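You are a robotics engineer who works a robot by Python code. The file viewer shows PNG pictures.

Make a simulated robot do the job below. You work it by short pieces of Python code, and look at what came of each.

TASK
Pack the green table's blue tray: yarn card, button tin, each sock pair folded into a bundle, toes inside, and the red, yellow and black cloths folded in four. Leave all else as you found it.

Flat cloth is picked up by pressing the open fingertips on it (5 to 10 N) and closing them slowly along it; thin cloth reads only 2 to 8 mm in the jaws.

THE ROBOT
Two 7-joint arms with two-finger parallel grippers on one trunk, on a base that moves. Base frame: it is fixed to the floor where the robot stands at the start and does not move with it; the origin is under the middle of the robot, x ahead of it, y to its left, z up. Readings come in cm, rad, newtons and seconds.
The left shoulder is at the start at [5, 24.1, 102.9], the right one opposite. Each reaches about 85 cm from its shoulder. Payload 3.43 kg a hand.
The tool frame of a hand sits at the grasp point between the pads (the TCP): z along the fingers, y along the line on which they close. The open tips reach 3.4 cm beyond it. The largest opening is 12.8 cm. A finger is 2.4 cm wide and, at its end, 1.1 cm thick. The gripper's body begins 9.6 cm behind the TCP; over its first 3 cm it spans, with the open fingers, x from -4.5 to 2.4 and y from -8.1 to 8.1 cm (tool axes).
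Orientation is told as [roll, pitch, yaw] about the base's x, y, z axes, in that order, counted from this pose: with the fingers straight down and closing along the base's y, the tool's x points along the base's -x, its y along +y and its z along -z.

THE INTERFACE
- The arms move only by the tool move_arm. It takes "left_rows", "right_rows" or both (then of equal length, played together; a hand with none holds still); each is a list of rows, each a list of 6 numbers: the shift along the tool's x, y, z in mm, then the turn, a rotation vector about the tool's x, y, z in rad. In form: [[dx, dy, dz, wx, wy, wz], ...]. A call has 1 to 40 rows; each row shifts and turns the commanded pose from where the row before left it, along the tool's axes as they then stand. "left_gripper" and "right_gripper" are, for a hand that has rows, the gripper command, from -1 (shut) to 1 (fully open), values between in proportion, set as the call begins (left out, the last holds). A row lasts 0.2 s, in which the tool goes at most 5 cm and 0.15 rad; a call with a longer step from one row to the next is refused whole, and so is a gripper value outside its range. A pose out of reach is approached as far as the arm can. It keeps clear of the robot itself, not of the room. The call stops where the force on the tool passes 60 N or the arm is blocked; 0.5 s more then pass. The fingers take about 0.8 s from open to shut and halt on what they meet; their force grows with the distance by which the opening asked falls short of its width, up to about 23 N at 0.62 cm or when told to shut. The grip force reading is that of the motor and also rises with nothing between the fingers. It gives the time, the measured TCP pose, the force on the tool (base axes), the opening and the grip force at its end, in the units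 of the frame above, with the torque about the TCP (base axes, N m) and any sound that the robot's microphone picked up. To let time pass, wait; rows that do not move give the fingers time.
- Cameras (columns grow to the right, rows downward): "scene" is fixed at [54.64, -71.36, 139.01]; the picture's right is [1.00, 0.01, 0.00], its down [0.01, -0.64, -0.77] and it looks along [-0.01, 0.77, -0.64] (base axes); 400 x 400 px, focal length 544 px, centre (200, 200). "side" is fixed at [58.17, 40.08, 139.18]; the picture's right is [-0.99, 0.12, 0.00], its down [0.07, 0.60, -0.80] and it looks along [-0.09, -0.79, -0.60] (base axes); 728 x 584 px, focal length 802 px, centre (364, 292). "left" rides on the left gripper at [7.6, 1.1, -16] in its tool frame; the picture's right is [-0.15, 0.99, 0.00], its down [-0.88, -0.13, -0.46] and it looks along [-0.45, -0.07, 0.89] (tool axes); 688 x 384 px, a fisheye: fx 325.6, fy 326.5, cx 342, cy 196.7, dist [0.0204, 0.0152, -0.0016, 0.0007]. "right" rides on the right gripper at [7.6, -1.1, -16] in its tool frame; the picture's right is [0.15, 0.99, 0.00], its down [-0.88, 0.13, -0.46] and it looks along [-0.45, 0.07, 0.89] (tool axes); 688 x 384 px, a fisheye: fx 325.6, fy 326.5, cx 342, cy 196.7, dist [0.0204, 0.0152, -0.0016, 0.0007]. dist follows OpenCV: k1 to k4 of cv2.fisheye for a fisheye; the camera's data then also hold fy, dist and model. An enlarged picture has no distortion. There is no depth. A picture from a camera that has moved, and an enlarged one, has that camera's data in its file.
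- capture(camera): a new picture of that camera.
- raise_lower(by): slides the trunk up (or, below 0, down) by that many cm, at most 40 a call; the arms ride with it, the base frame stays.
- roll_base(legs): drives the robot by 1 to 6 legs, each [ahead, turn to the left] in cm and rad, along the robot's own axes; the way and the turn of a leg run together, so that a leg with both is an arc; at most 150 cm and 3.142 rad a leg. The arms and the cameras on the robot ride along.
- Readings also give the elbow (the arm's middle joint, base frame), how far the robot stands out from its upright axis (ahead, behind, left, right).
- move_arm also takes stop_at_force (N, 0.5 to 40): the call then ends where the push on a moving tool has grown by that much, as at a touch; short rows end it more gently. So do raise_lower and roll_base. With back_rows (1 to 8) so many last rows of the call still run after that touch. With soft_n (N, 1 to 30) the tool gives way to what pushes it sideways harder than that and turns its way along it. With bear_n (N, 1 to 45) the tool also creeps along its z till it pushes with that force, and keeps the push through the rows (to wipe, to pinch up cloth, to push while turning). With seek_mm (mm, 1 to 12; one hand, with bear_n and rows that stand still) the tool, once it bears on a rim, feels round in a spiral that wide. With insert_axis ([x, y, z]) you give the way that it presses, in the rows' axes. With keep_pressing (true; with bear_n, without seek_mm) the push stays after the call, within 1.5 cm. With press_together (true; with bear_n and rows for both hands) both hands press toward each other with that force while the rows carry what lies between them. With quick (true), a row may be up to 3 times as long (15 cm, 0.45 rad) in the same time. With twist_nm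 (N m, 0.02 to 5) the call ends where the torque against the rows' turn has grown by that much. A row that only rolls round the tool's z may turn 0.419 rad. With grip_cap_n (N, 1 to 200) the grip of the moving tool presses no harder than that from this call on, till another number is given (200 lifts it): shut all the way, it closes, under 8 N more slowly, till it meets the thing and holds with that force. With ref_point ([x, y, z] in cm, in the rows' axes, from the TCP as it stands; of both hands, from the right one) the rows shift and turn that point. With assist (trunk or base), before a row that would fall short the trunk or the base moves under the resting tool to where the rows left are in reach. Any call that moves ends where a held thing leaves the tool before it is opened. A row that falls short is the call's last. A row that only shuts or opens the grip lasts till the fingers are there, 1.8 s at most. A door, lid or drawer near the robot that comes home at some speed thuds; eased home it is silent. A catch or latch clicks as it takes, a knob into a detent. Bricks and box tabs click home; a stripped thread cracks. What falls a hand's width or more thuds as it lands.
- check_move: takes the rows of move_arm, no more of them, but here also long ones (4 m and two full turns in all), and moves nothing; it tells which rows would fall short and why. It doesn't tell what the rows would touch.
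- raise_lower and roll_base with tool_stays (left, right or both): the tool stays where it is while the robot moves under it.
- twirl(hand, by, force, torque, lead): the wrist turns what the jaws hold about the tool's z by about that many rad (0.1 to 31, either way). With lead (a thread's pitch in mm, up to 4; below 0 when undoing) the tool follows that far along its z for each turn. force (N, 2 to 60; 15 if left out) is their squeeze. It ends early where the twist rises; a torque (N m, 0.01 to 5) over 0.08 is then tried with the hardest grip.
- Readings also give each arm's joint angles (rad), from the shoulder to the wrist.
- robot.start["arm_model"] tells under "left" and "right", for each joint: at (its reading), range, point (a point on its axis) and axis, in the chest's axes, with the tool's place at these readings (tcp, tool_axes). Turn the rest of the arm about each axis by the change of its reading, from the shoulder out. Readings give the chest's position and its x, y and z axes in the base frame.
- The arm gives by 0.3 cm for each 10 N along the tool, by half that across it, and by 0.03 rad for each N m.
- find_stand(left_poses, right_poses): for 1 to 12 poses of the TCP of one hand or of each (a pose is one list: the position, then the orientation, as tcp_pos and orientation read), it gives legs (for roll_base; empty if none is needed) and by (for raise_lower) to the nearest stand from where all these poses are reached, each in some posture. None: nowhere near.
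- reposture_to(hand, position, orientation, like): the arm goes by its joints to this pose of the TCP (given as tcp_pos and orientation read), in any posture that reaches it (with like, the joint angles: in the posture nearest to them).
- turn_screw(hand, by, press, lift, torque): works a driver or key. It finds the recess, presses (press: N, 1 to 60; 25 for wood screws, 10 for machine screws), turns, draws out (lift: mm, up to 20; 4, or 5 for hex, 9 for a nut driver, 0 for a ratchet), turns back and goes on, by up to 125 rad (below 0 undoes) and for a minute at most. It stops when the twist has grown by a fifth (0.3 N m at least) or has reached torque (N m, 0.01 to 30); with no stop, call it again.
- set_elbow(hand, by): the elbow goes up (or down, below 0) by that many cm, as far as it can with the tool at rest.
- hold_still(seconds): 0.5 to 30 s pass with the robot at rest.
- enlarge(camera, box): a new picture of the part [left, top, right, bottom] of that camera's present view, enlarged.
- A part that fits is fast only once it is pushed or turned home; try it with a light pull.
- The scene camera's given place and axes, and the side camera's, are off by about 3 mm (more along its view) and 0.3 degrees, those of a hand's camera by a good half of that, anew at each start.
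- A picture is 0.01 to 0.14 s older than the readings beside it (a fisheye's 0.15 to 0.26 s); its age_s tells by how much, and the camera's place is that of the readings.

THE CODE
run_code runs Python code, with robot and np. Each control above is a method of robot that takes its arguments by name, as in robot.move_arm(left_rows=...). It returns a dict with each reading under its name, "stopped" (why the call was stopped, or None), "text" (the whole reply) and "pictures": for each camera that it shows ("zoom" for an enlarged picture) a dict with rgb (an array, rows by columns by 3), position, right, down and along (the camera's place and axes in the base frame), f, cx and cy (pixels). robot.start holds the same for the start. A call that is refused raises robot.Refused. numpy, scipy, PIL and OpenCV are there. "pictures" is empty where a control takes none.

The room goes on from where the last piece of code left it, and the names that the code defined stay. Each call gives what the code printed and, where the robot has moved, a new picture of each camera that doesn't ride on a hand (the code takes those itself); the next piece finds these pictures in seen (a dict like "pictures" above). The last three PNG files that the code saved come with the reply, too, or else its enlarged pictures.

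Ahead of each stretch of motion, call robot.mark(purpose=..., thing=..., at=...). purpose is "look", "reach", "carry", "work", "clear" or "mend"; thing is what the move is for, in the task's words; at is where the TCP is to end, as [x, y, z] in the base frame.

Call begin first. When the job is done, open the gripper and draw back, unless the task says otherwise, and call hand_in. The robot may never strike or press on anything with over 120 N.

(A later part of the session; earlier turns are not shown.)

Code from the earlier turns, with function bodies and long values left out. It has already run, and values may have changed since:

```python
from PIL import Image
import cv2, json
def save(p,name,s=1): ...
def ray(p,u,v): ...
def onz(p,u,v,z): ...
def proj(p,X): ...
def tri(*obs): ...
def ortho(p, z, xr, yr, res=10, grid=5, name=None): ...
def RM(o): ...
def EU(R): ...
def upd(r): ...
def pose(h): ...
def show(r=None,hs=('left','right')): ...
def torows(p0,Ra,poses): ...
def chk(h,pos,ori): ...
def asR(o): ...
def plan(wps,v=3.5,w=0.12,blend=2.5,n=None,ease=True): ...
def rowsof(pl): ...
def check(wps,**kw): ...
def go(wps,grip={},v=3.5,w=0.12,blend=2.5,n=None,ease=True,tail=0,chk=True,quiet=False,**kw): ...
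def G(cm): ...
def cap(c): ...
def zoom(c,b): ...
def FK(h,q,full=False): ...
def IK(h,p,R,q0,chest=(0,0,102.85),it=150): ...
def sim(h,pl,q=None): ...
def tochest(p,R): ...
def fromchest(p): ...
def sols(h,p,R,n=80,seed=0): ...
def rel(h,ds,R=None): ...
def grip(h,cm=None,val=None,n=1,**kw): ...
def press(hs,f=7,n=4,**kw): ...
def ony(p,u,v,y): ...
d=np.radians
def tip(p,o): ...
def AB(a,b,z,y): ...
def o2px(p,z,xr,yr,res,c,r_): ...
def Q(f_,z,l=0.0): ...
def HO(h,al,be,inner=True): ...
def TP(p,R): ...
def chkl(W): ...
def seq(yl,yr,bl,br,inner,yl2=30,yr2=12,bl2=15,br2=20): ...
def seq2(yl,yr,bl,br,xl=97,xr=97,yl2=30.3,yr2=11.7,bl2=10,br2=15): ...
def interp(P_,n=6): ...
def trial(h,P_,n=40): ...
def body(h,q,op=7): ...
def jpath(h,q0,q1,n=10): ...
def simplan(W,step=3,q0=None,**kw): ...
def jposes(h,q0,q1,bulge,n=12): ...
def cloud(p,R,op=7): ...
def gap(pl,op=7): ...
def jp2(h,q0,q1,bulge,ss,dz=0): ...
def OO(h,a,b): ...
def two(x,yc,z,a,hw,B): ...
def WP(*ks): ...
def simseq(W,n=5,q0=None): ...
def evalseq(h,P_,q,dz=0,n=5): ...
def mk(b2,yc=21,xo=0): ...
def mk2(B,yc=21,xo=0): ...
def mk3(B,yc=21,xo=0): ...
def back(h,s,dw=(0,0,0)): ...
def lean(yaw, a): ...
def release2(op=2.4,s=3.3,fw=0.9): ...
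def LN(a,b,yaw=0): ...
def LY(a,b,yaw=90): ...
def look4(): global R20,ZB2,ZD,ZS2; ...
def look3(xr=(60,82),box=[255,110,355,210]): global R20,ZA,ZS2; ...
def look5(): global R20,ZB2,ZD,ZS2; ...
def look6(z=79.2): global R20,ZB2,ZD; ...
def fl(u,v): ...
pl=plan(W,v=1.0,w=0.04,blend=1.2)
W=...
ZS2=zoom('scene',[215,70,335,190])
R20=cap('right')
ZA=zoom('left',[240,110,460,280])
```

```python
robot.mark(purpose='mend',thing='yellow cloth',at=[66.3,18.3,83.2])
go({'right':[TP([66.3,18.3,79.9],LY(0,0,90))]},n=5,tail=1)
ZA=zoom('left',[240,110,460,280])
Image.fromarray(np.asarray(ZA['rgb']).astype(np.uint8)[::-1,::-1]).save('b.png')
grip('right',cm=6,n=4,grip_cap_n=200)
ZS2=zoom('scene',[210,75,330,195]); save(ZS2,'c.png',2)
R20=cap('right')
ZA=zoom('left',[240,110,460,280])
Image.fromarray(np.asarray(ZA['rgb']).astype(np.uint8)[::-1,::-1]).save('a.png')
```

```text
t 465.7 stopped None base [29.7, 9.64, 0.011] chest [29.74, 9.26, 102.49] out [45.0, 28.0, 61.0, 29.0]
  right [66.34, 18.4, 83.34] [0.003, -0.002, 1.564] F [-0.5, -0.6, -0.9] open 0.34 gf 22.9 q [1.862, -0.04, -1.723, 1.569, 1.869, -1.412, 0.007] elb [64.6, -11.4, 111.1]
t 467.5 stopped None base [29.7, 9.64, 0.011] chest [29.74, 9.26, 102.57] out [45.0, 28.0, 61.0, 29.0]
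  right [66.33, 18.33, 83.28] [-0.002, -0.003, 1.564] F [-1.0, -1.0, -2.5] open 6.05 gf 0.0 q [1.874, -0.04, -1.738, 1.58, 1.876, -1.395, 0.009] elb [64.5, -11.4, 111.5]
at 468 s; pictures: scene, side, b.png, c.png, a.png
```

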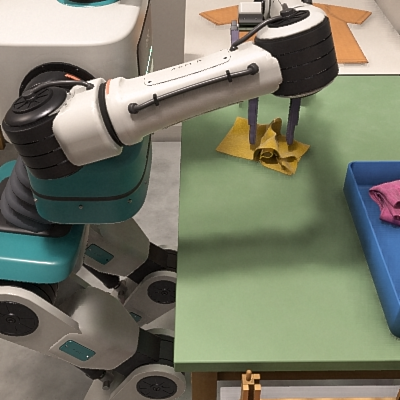

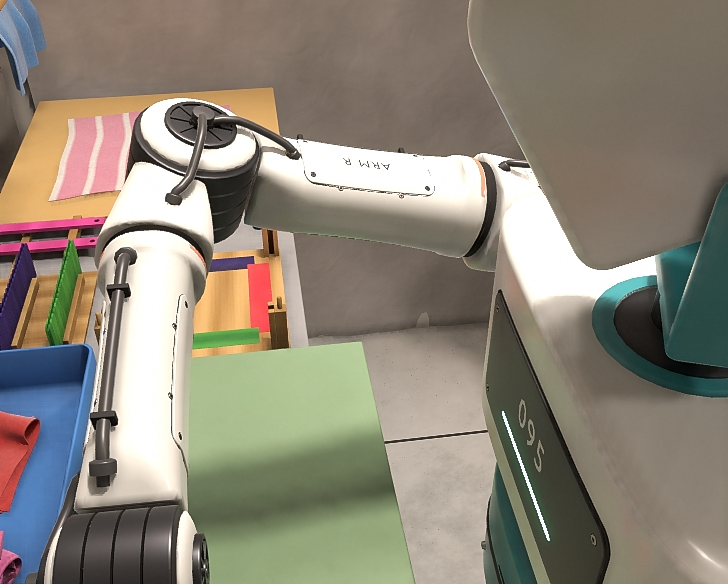

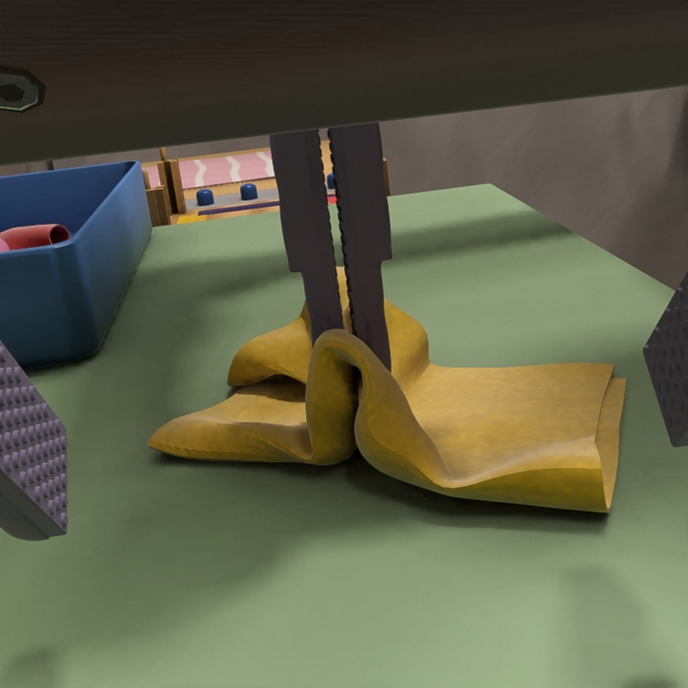

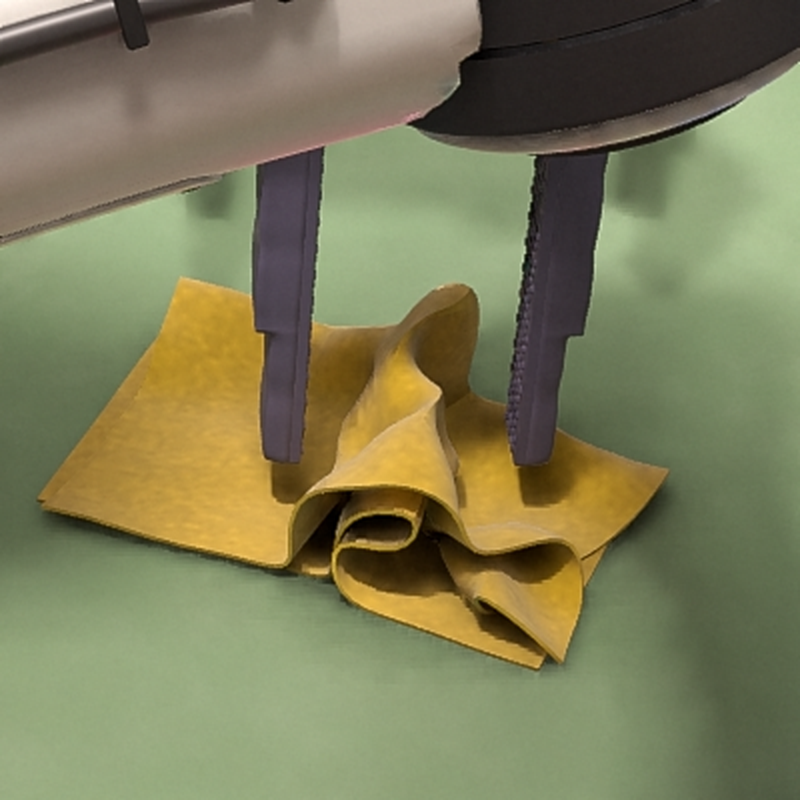

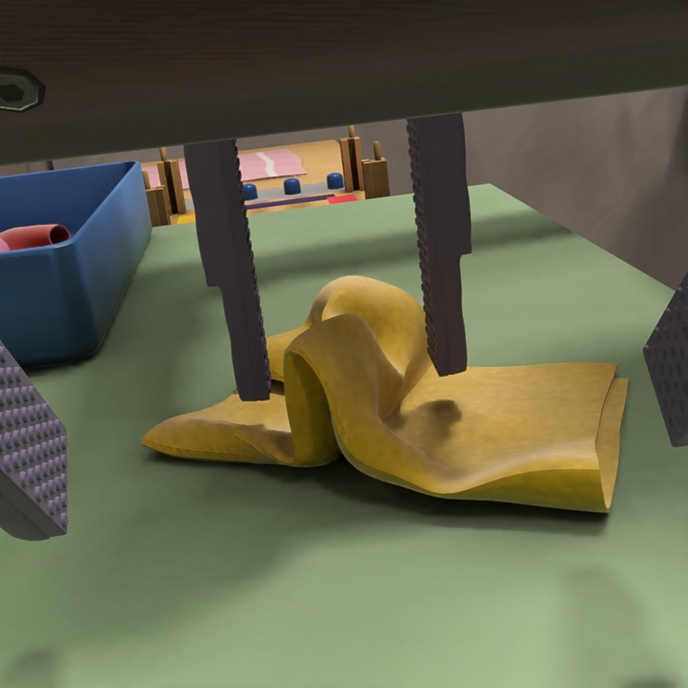

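```python
a=ortho(R20,78.3,(52,80),(4,32),res=22,grid=2); b=ortho(ZS2,78.3,(52,80),(4,32),res=22,grid=2); c=ortho(ZA,78.3,(52,80),(4,32),res=22,grid=2)
Image.fromarray(np.hstack([a,b,c])).save('o1.png'); save(R20,'b.png',1.3)
```

```text
at 468 s; pictures: o1.png, b.png
```

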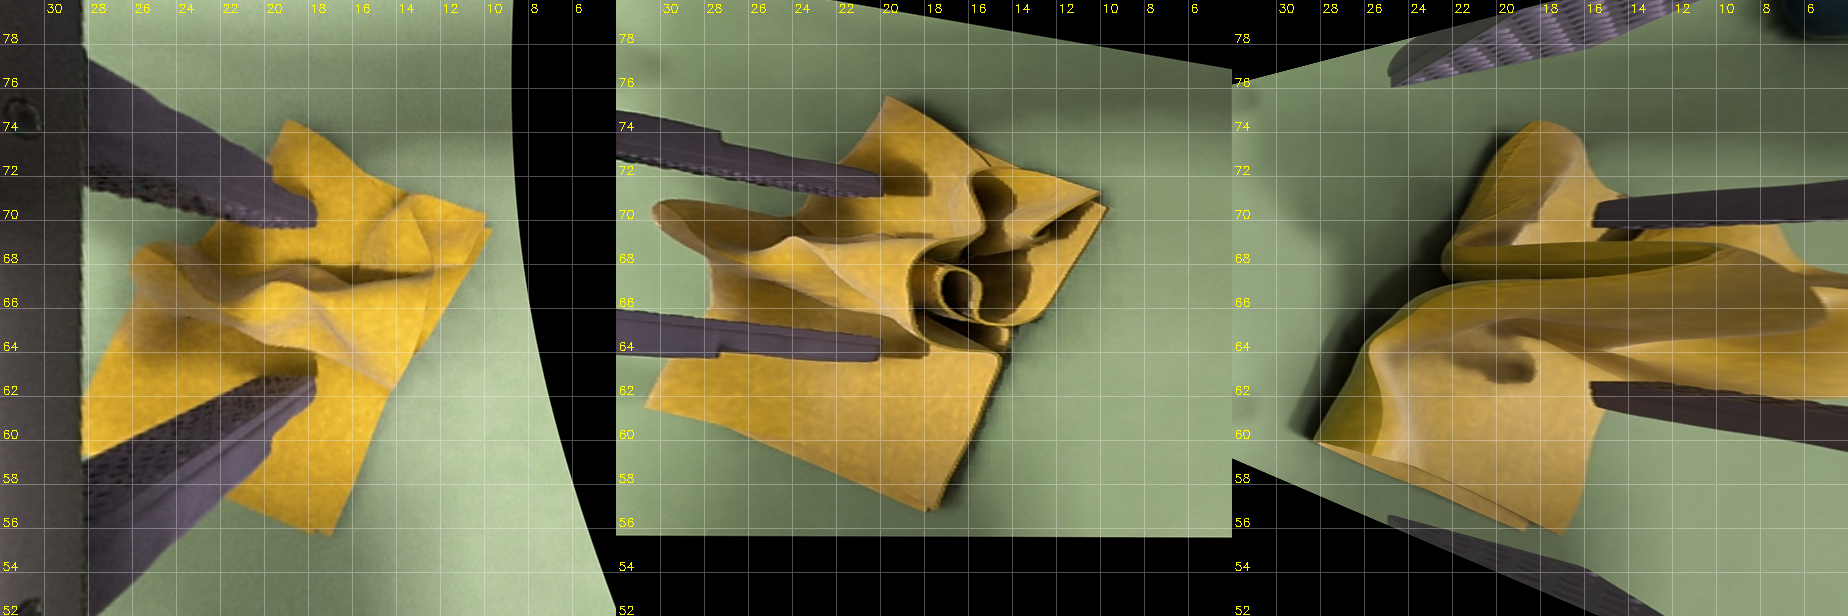

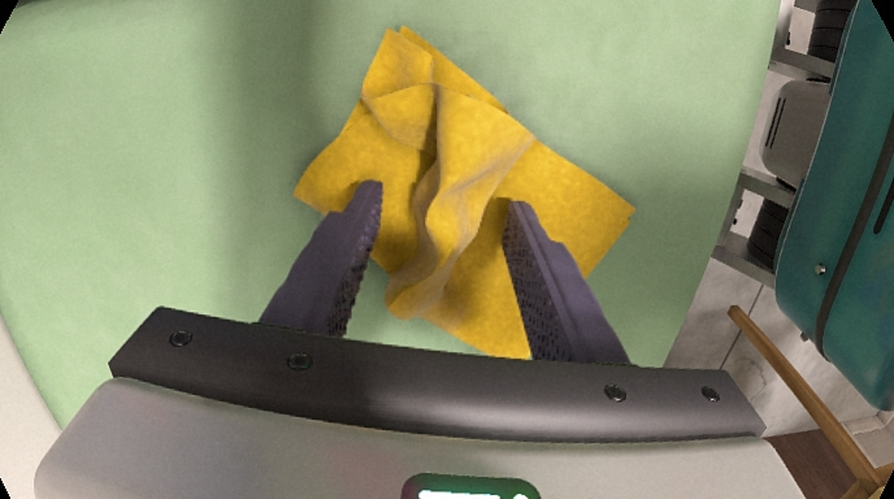

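```python
robot.mark(purpose='mend',thing='yellow cloth',at=[66.3,18.5,81.7])
go({'right':[([66.3,18.5,82.0],LY(0,0,66))]},grip={'right':G(5.6)},n=5)
press('right',3,n=3)
r=upd(robot.move_arm(right_rows=[[0.]*6]*6,right_gripper=1.0,bear_n=3,grip_cap_n=7)); show(r,['right'])
R20=cap('right'); ZS2=zoom('scene',[200,75,330,205]); ZA=zoom('left',[220,100,480,290])
save(ZS2,'c.png',2)
a=ortho(R20,78.3,(50,82),(4,34),res=22,grid=2); b=ortho(ZS2,78.3,(50,82),(4,34),res=22,grid=2)
Image.fromarray(np.hstack([a,b])).save('o1.png')
Image.fromarray(np.asarray(ZA['rgb']).astype(np.uint8)[::-1,::-1]).save('a.png')
```

```text
t 469.0 stopped None base [29.7, 9.64, 0.011] chest [29.74, 9.26, 102.57] out [45.0, 28.0, 61.0, 29.0]
  right [66.31, 18.51, 82.04] [0.003, 0.0, 1.155] F [-0.6, -2.1, -1.9] open 5.64 gf 0.0 q [1.871, -0.054, -1.773, 1.573, 1.88, -1.36, 0.415] elb [64.5, -11.0, 111.3]
t 470.4 stopped None base [29.7, 9.64, 0.011] chest [29.72, 9.25, 102.58] out [45.0, 28.0, 61.0, 30.0]
  right [66.26, 18.51, 81.61] [-0.002, -0.002, 1.154] F [-1.2, -0.1, 2.2] open 5.51 gf 0.0 q [1.866, -0.056, -1.78, 1.58, 1.868, -1.351, 0.424] elb [64.5, -10.9, 111.1]
t 472.3 stopped None base [29.7, 9.64, 0.011] chest [29.72, 9.26, 102.57] out [45.0, 28.0, 61.0, 30.0]
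  right [66.26, 18.54, 81.61] [0.0, -0.002, 1.154] F [-0.1, -0.1, 2.7] open 12.75 gf 0.1 q [1.864, -0.056, -1.778, 1.578, 1.869, -1.353, 0.424] elb [64.5, -10.9, 111.1]
at 472 s; pictures: scene, side, c.png, o1.png, a.png
```

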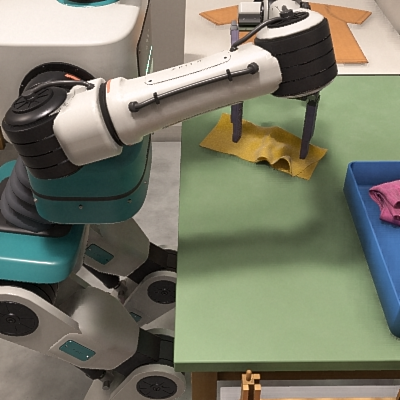

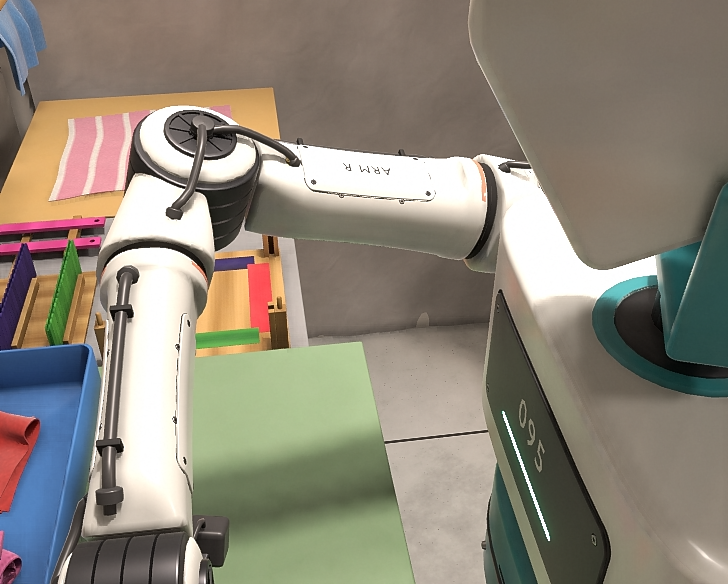

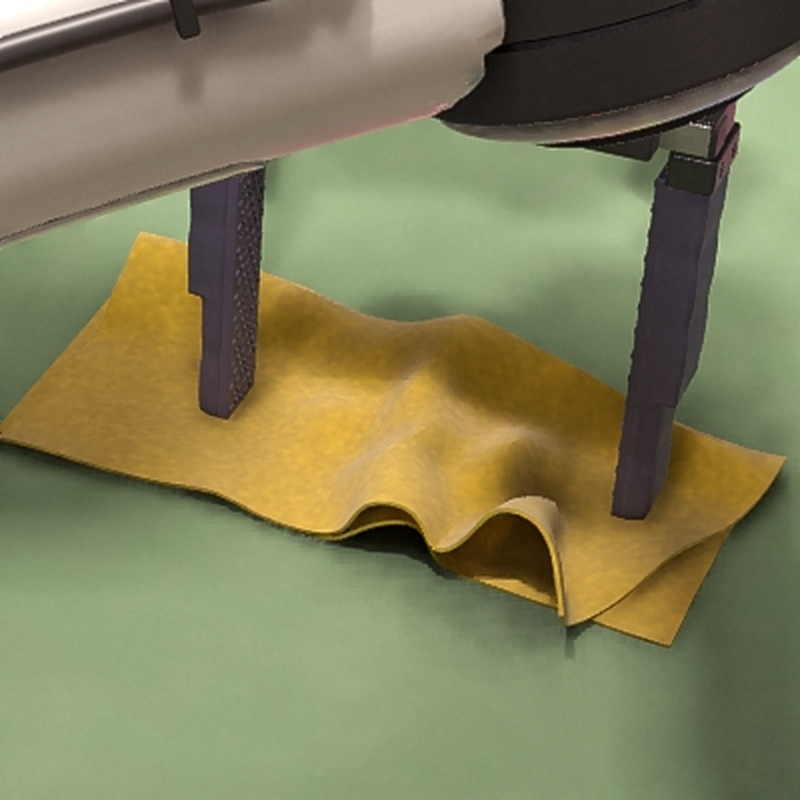

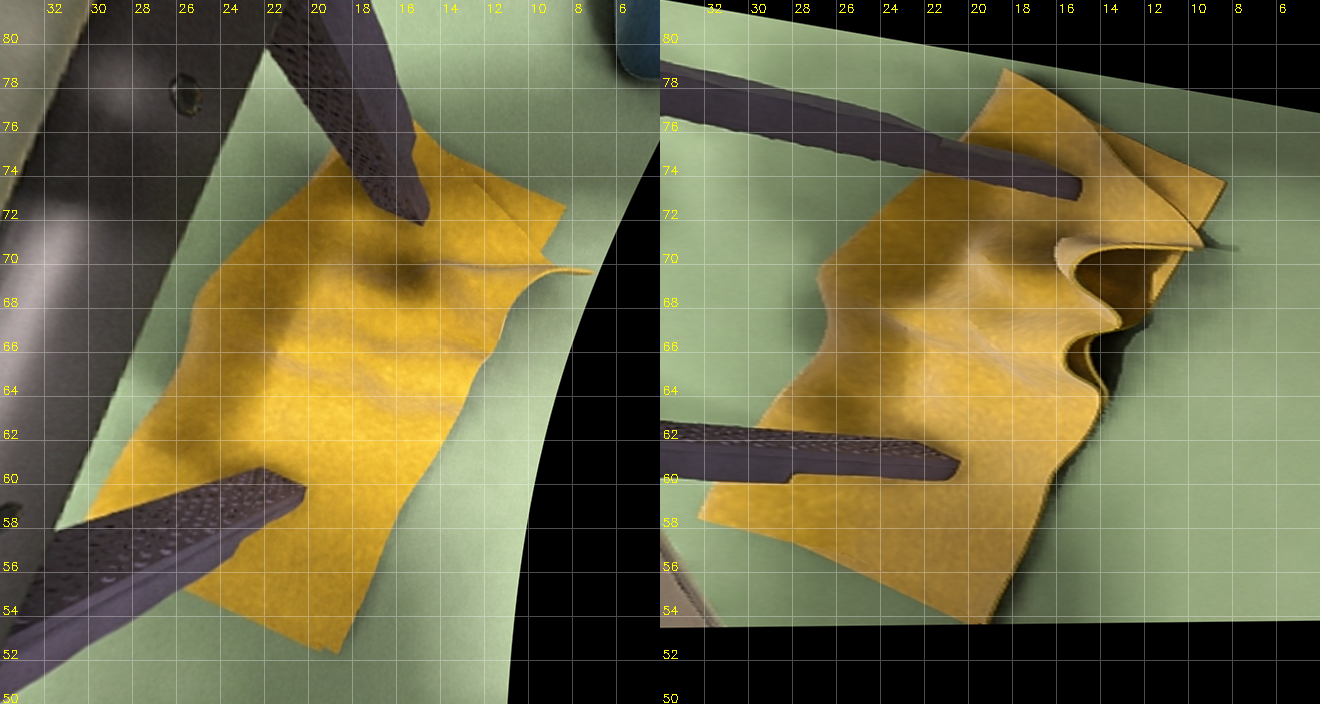

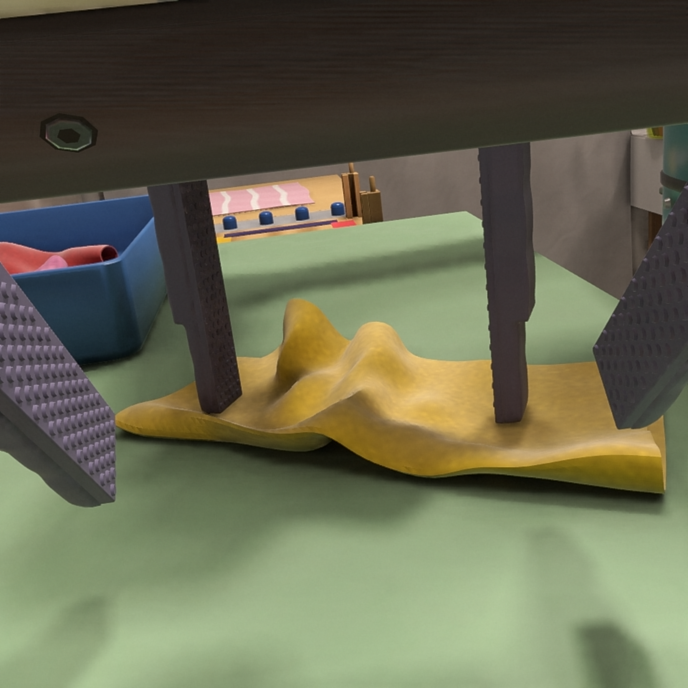

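```python
robot.mark(purpose='mend',thing='yellow cloth',at=[67.0,14.55,81.7])
r=upd(robot.move_arm(right_rows=rel('right',[(0,0,0.8),(0.1,-0.4,1.2)])))
go({'right':[([66.8,15.3,84.2],LY(0,0,65)),([67.1,14.55,83.5],LY(0,0,65)),([67.1,14.55,82.0],LY(0,0,65))]},grip={'right':G(7.9)},v=1.2,blend=0.8,grip_cap_n=200)
press('right',3,n=3)
ZS2=zoom('scene',[195,80,335,210]); save(ZS2,'b.png',2)
R20=cap('right'); ortho(R20,78.3,(50,82),(4,34),res=22,grid=2,name='o1.png')
```

```text
t 474.8 stopped None base [29.7, 9.64, 0.011] chest [29.75, 9.26, 102.56] out [45.0, 28.0, 61.0, 30.0]
  right [67.1, 14.54, 81.92] [0.002, -0.002, 1.131] F [-0.4, -0.5, -1.5] open 7.92 gf 0.1 q [1.878, 0.072, -1.791, 1.682, 1.862, -1.347, 0.421] elb [64.6, -14.9, 111.5]
t 475.7 stopped None base [29.7, 9.64, 0.011] chest [29.71, 9.25, 102.58] out [45.0, 28.0, 61.0, 30.0]
  right [67.1, 14.56, 81.66] [0.0, -0.003, 1.131] F [-0.8, -1.2, 6.6] open 7.89 gf 0.1 q [1.873, 0.07, -1.794, 1.682, 1.855, -1.342, 0.422] elb [64.7, -14.8, 111.4]
at 476 s; pictures: scene, side, b.png, o1.png
```

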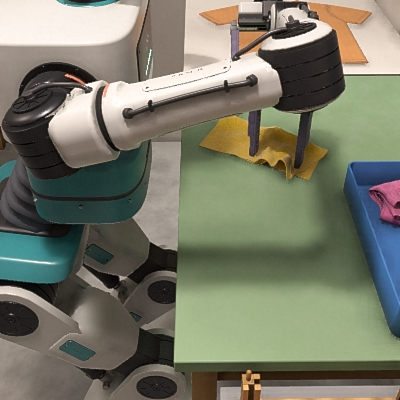

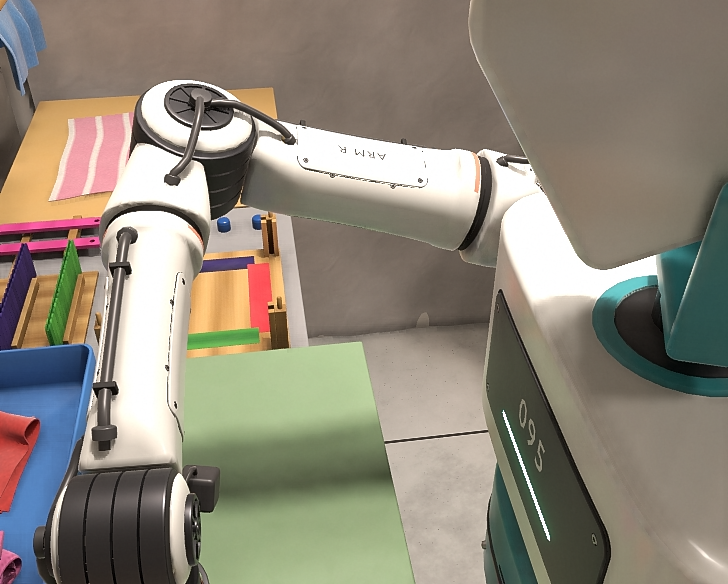

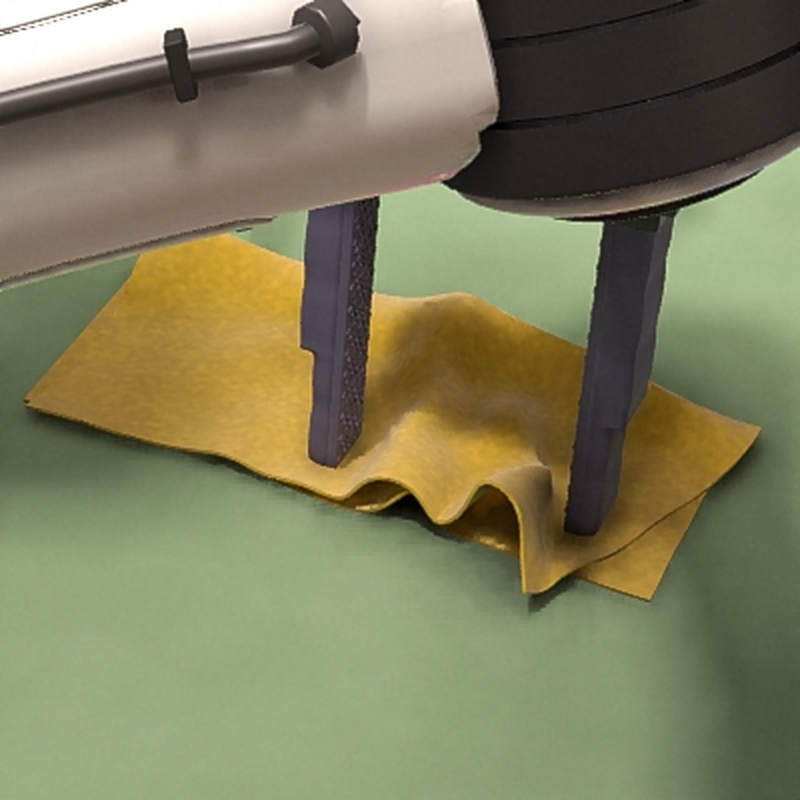

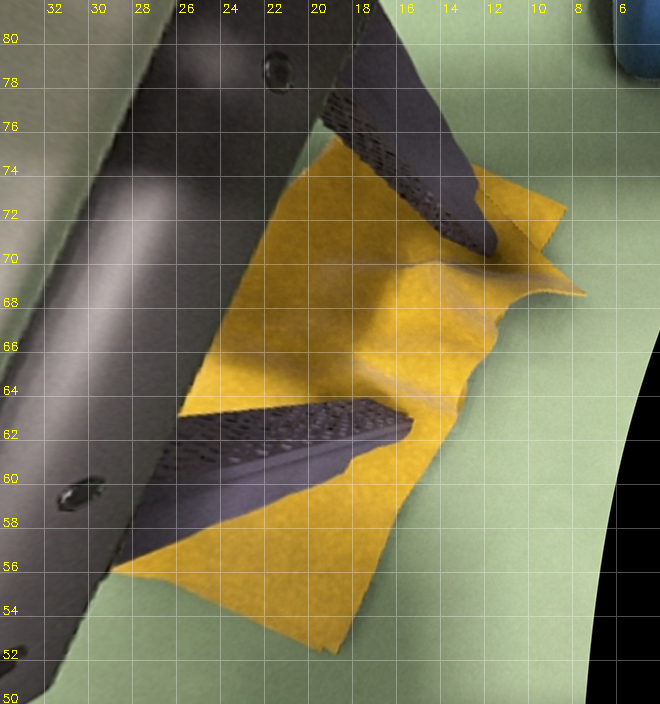

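```python
r=upd(robot.move_arm(right_rows=[[0.,-5.,0,0,0,0]]*4+[[0.]*6]*2,right_gripper=1.0,bear_n=3,grip_cap_n=7)); show(r,['right'])
ZS2=zoom('scene',[195,80,345,215]); save(ZS2,'b.png',2)
R20=cap('right'); a=ortho(R20,78.3,(50,82),(4,34),res=22,grid=2); b=ortho(ZS2,78.3,(50,82),(4,34),res=22,grid=2)
Image.fromarray(np.hstack([a,b])).save('o1.png')
ZA=zoom('left',[220,100,480,290])
Image.fromarray(np.asarray(ZA['rgb']).astype(np.uint8)[::-1,::-1]).save('a.png')
```

```text
t 477.2 stopped None base [29.7, 9.64, 0.011] chest [29.72, 9.26, 102.57] out [47.0, 28.0, 61.0, 30.0]
  right [68.87, 13.79, 81.68] [0.0, -0.003, 1.131] F [0.9, 0.6, 2.0] open 12.75 gf 0.1 q [1.861, 0.093, -1.796, 1.646, 1.848, -1.356, 0.367] elb [64.8, -15.5, 111.0]
at 477 s; pictures: scene, side, b.png, o1.png, a.png
```

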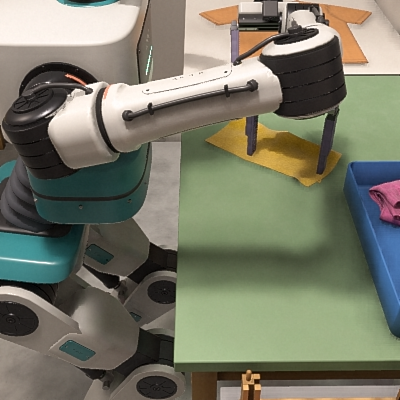

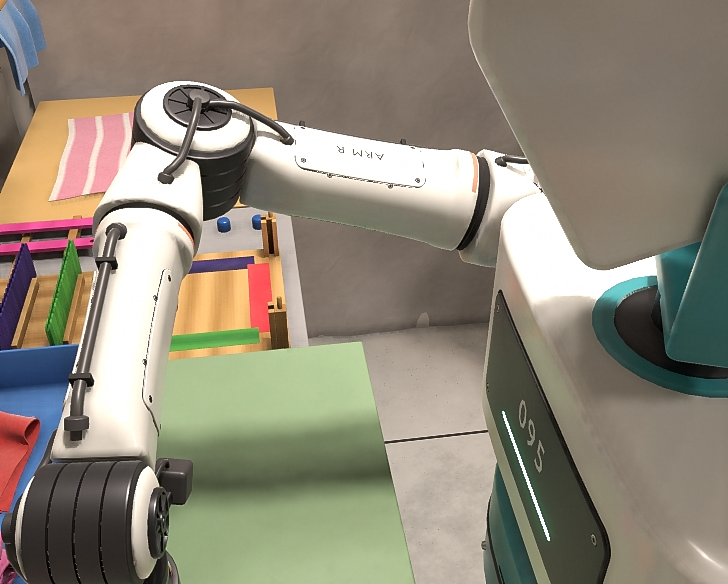

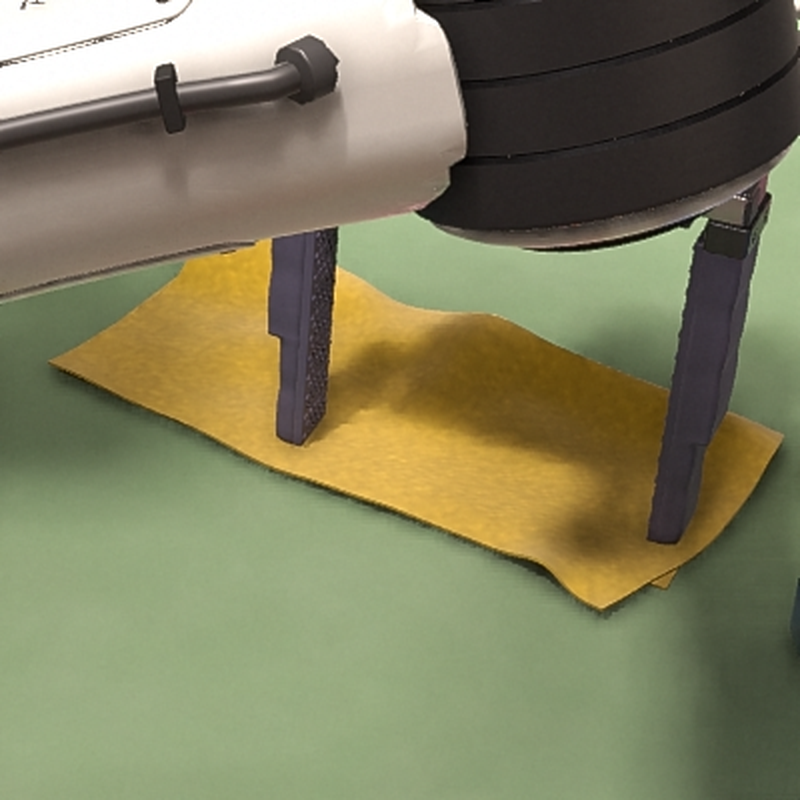

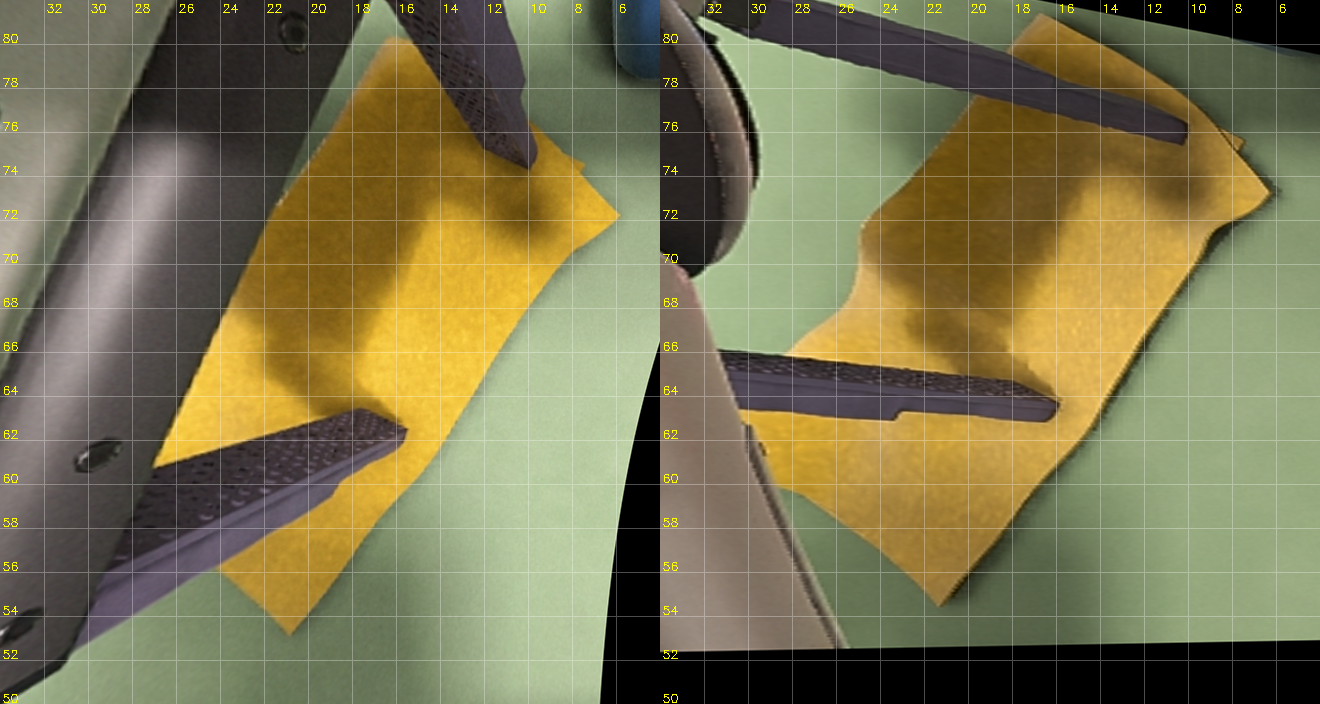

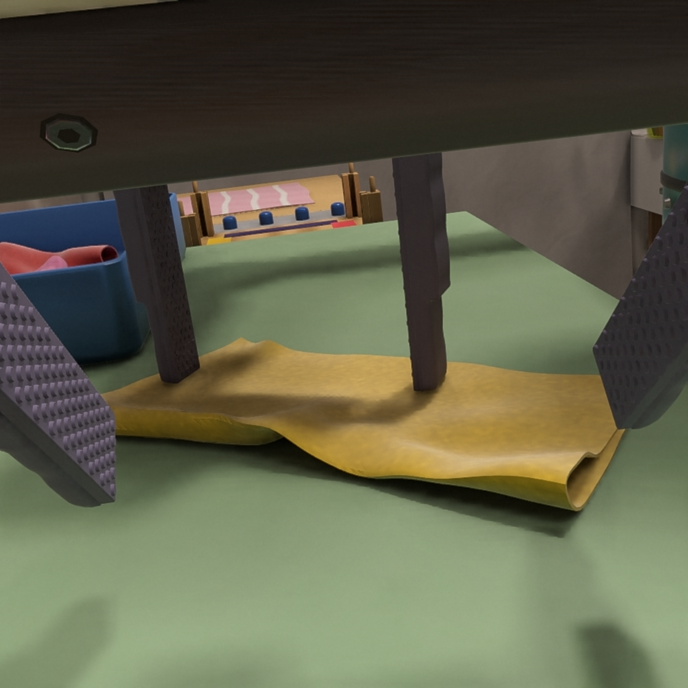

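```python
robot.mark(purpose='reach',thing='yellow cloth',at=[66.5,18.6,85])
r=upd(robot.move_arm(right_rows=rel('right',[(0,0,0.8),(-0.1,0.3,1.2)])))
go({'right':[([67.8,16,85.2],LY(0,0,61)),([66.5,18.6,85.5],LY(0,0,57))]},grip={'right':G(6)},v=1.5,blend=0.8,grip_cap_n=200,tail=1)
ZS2=zoom('scene',[195,80,345,215])
R20=cap('right'); ZA=zoom('left',[200,100,500,300])
a=ortho(R20,78.3,(50,84),(2,36),res=20,grid=2); b=ortho(ZS2,78.3,(50,84),(2,36),res=20,grid=2); c=ortho(ZA,78.3,(50,84),(2,36),res=20,grid=2)
Image.fromarray(np.hstack([a,b,c])).save('o1.png')
Image.fromarray(np.asarray(ZA['rgb']).astype(np.uint8)[::-1,::-1]).save('a.png'); save(ZS2,'b.png',2)
```

```text
t 480.0 stopped None base [29.7, 9.64, 0.011] chest [29.74, 9.27, 102.63] out [45.0, 28.0, 61.0, 29.0]
  right [66.48, 18.65, 85.49] [-0.002, 0.002, 0.998] F [-1.4, -2.8, -0.1] open 6.02 gf 0.0 q [1.927, -0.052, -1.728, 1.545, 1.934, -1.415, 0.55] elb [63.9, -11.0, 113.1]
at 480 s; pictures: scene, side, a.png, b.png
```

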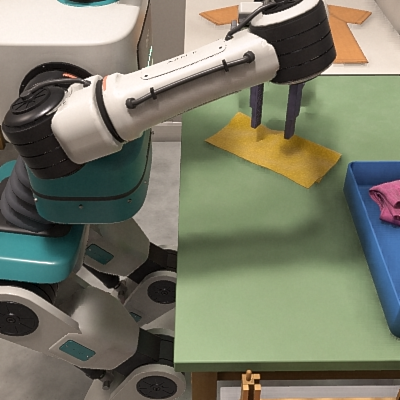

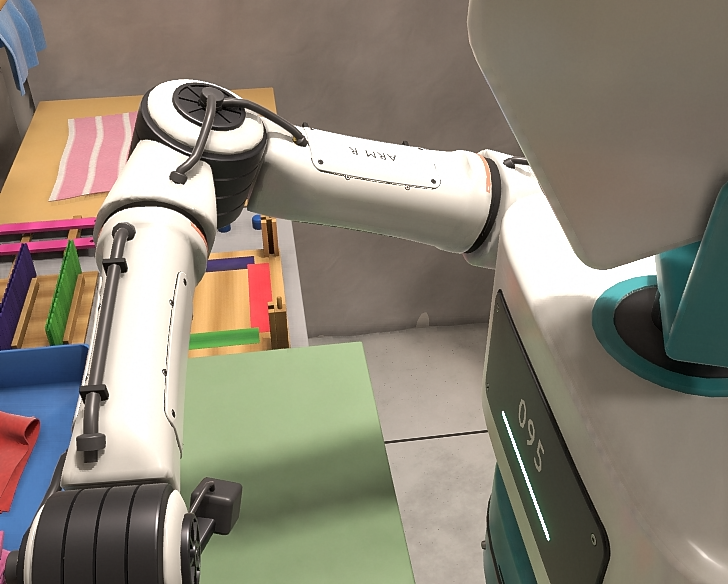

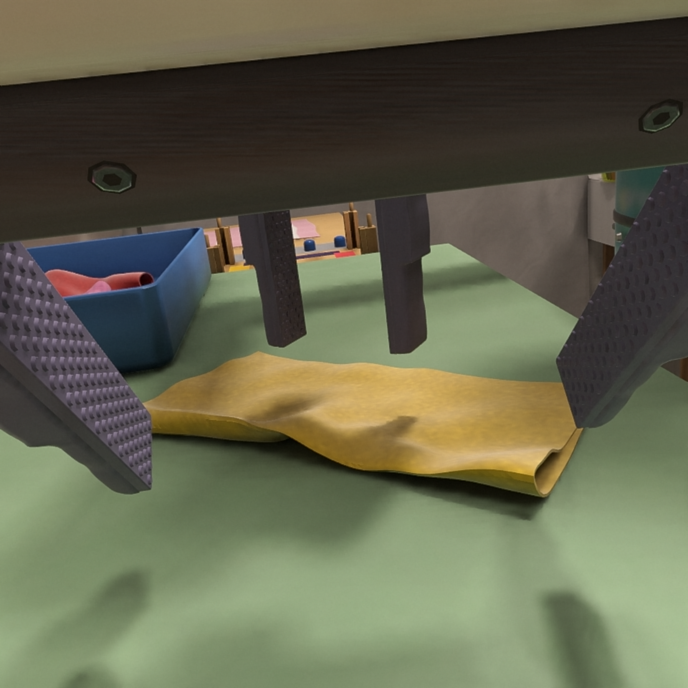

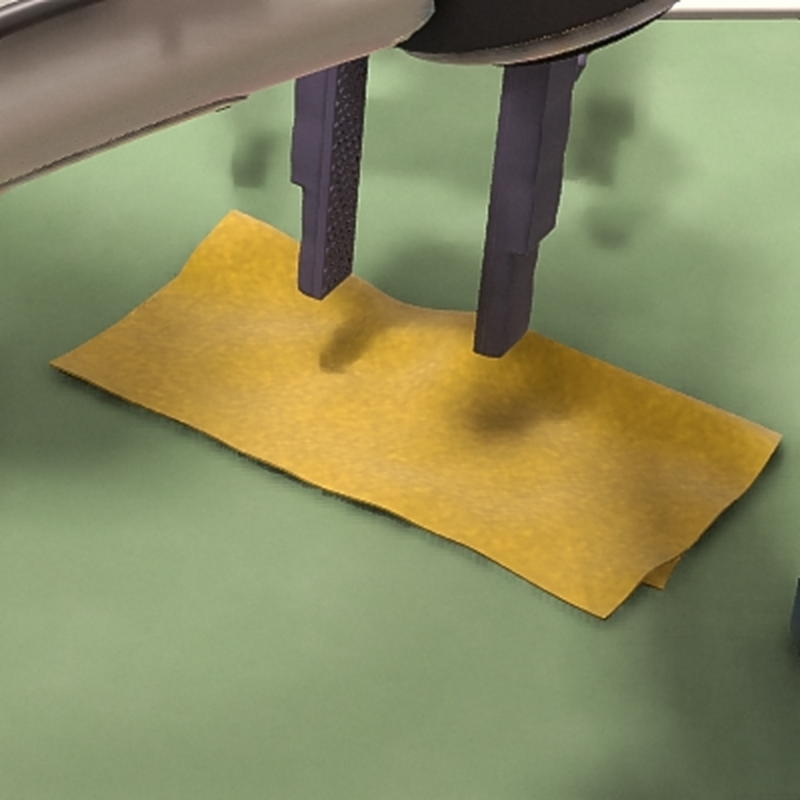

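```python
def orthoT(p,z,c,yaw,L=15,Wd=9,res=30,name=None):
    # strip frame: s along closing axis (to +x side) -> picture right ; t toward crease (+y side) -> picture up
    es=np.array([np.sin(d(yaw)),-np.cos(d(yaw)),0]); et=np.array([np.cos(d(yaw)),np.sin(d(yaw)),0])
    ss=np.arange(-L,L,1/res); ts=np.arange(Wd,-Wd,-1/res); S,T=np.meshgrid(ss,ts)
    Gd=np.array([c[0],c[1],z])+S[...,None]*es+T[...,None]*et
    uv=proj(p,Gd).astype(np.float32)
    im=np.ascontiguousarray(cv2.remap(np.asarray(p['rgb']).astype(np.uint8),uv[...,0]-0.5,uv[...,1]-0.5,cv2.INTER_CUBIC)); ov=im.copy()
    for s in range(-L+1,L):
        cv2.line(ov,(int((s+L)*res),0),(int((s+L)*res),im.shape[0]),(255,255,255) if s else (255,0,0),1)
    for t in range(-Wd+1,Wd):
        cv2.line(ov,(0,int((Wd-t)*res)),(im.shape[1],int((Wd-t)*res)),(255,255,255) if t else (255,0,0),1)
    im=cv2.addWeighted(ov,0.25,im,0.75,0)
    for s in range(-L+1,L,2): cv2.putText(im,str(s),(int((s+L)*res)+2,12),0,0.4,(255,255,0),1)
    for t in range(-Wd+1,Wd,2): cv2.putText(im,str(t),(2,int((Wd-t)*res)-2),0,0.4,(255,255,0),1)
    if name: Image.fromarray(im).save(name)
    return im
ZB=zoom('right',[150,0,560,300])
c=pose('right')[0]
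a=orthoT(ZB,78.3,c,57.2); b=orthoT(ZS2,78.3,c+np.array([1.1,0.2,0]),57.2); e=orthoT(ZA,78.3,c,57.2); f=orthoT(R20,78.3,c,57.2)
Image.fromarray(np.vstack([np.hstack([a,b]),np.hstack([e,f])])).save('o1.png')
```

```text
at 480 s; pictures: o1.png
```

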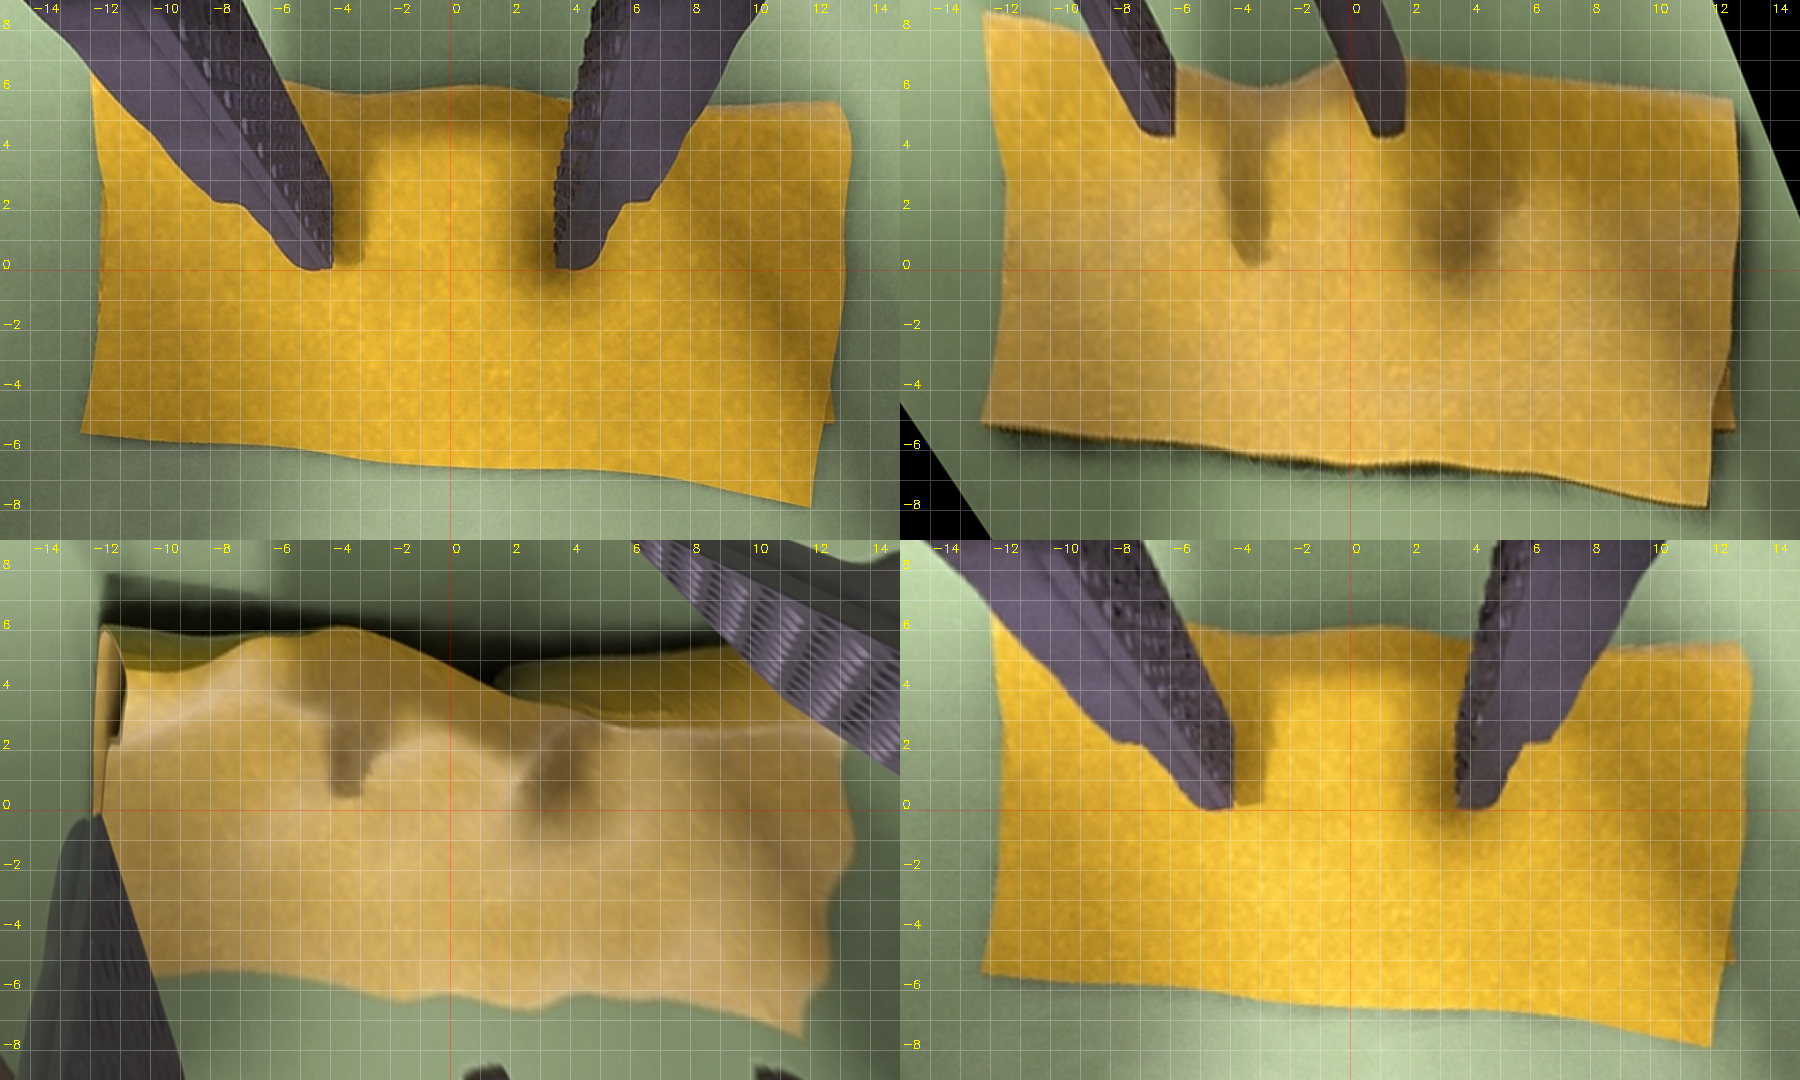

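```python
c0=np.array([66.48,18.65,0]); es=np.array([np.sin(d(57.2)),-np.cos(d(57.2)),0]); et=np.array([np.cos(d(57.2)),np.sin(d(57.2)),0])
ST=lambda s,t,z: c0+s*es+t*et+np.array([0,0,z])
robot.mark(purpose='mend',thing='yellow cloth',at=ST(8,5.2,82.1).round(1).tolist())
go({'right':[(ST(7.2,2.2,84.3),LY(0,0,55)),(ST(7.8,2.5,82.1),LY(0,0,54))]},v=1.8,blend=1)
go({'right':[(ST(7.9,5.0,82.1),LY(0,0,60))]},n=6,tail=1)
def look7(c=c0,yaw=57.2):
    global ZS2,R20,ZA
    ZS2=zoom('scene',[195,75,355,215]); R20=cap('right'); ZA=zoom('left',[200,100,500,300])
    b=orthoT(ZS2,78.3,c+np.array([1.1,0.2,0]),yaw); e=orthoT(ZA,78.3,c,yaw); f=orthoT(R20,78.3,c,yaw)
    Image.fromarray(np.vstack([np.hstack([f,b]),np.hstack([e,cv2.resize(np.asarray(ZA['rgb']).astype(np.uint8)[::-1,::-1][200:613],(900,540))])])).save('o1.png')
look7()
```

```text
t 482.0 stopped None base [29.7, 9.64, 0.011] chest [29.74, 9.26, 102.55] out [51.0, 28.0, 61.0, 29.0]
  right [74.43, 16.5, 81.97] [0.0, 0.002, 0.942] F [-1.2, -0.6, -0.7] open 6.02 gf 0.1 q [1.826, -0.033, -1.806, 1.325, 1.883, -1.407, 0.367] elb [64.9, -11.6, 109.9]
t 483.7 stopped None base [29.7, 9.64, 0.011] chest [29.74, 9.26, 102.55] out [53.0, 28.0, 61.0, 30.0]
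  right [75.73, 18.53, 82.12] [-0.002, -0.004, 1.044] F [-0.2, 1.0, -1.7] open 6.02 gf 0.0 q [1.799, -0.108, -1.787, 1.192, 1.873, -1.435, 0.218] elb [64.8, -9.3, 109.1]
at 484 s; pictures: scene, side, o1.png
```

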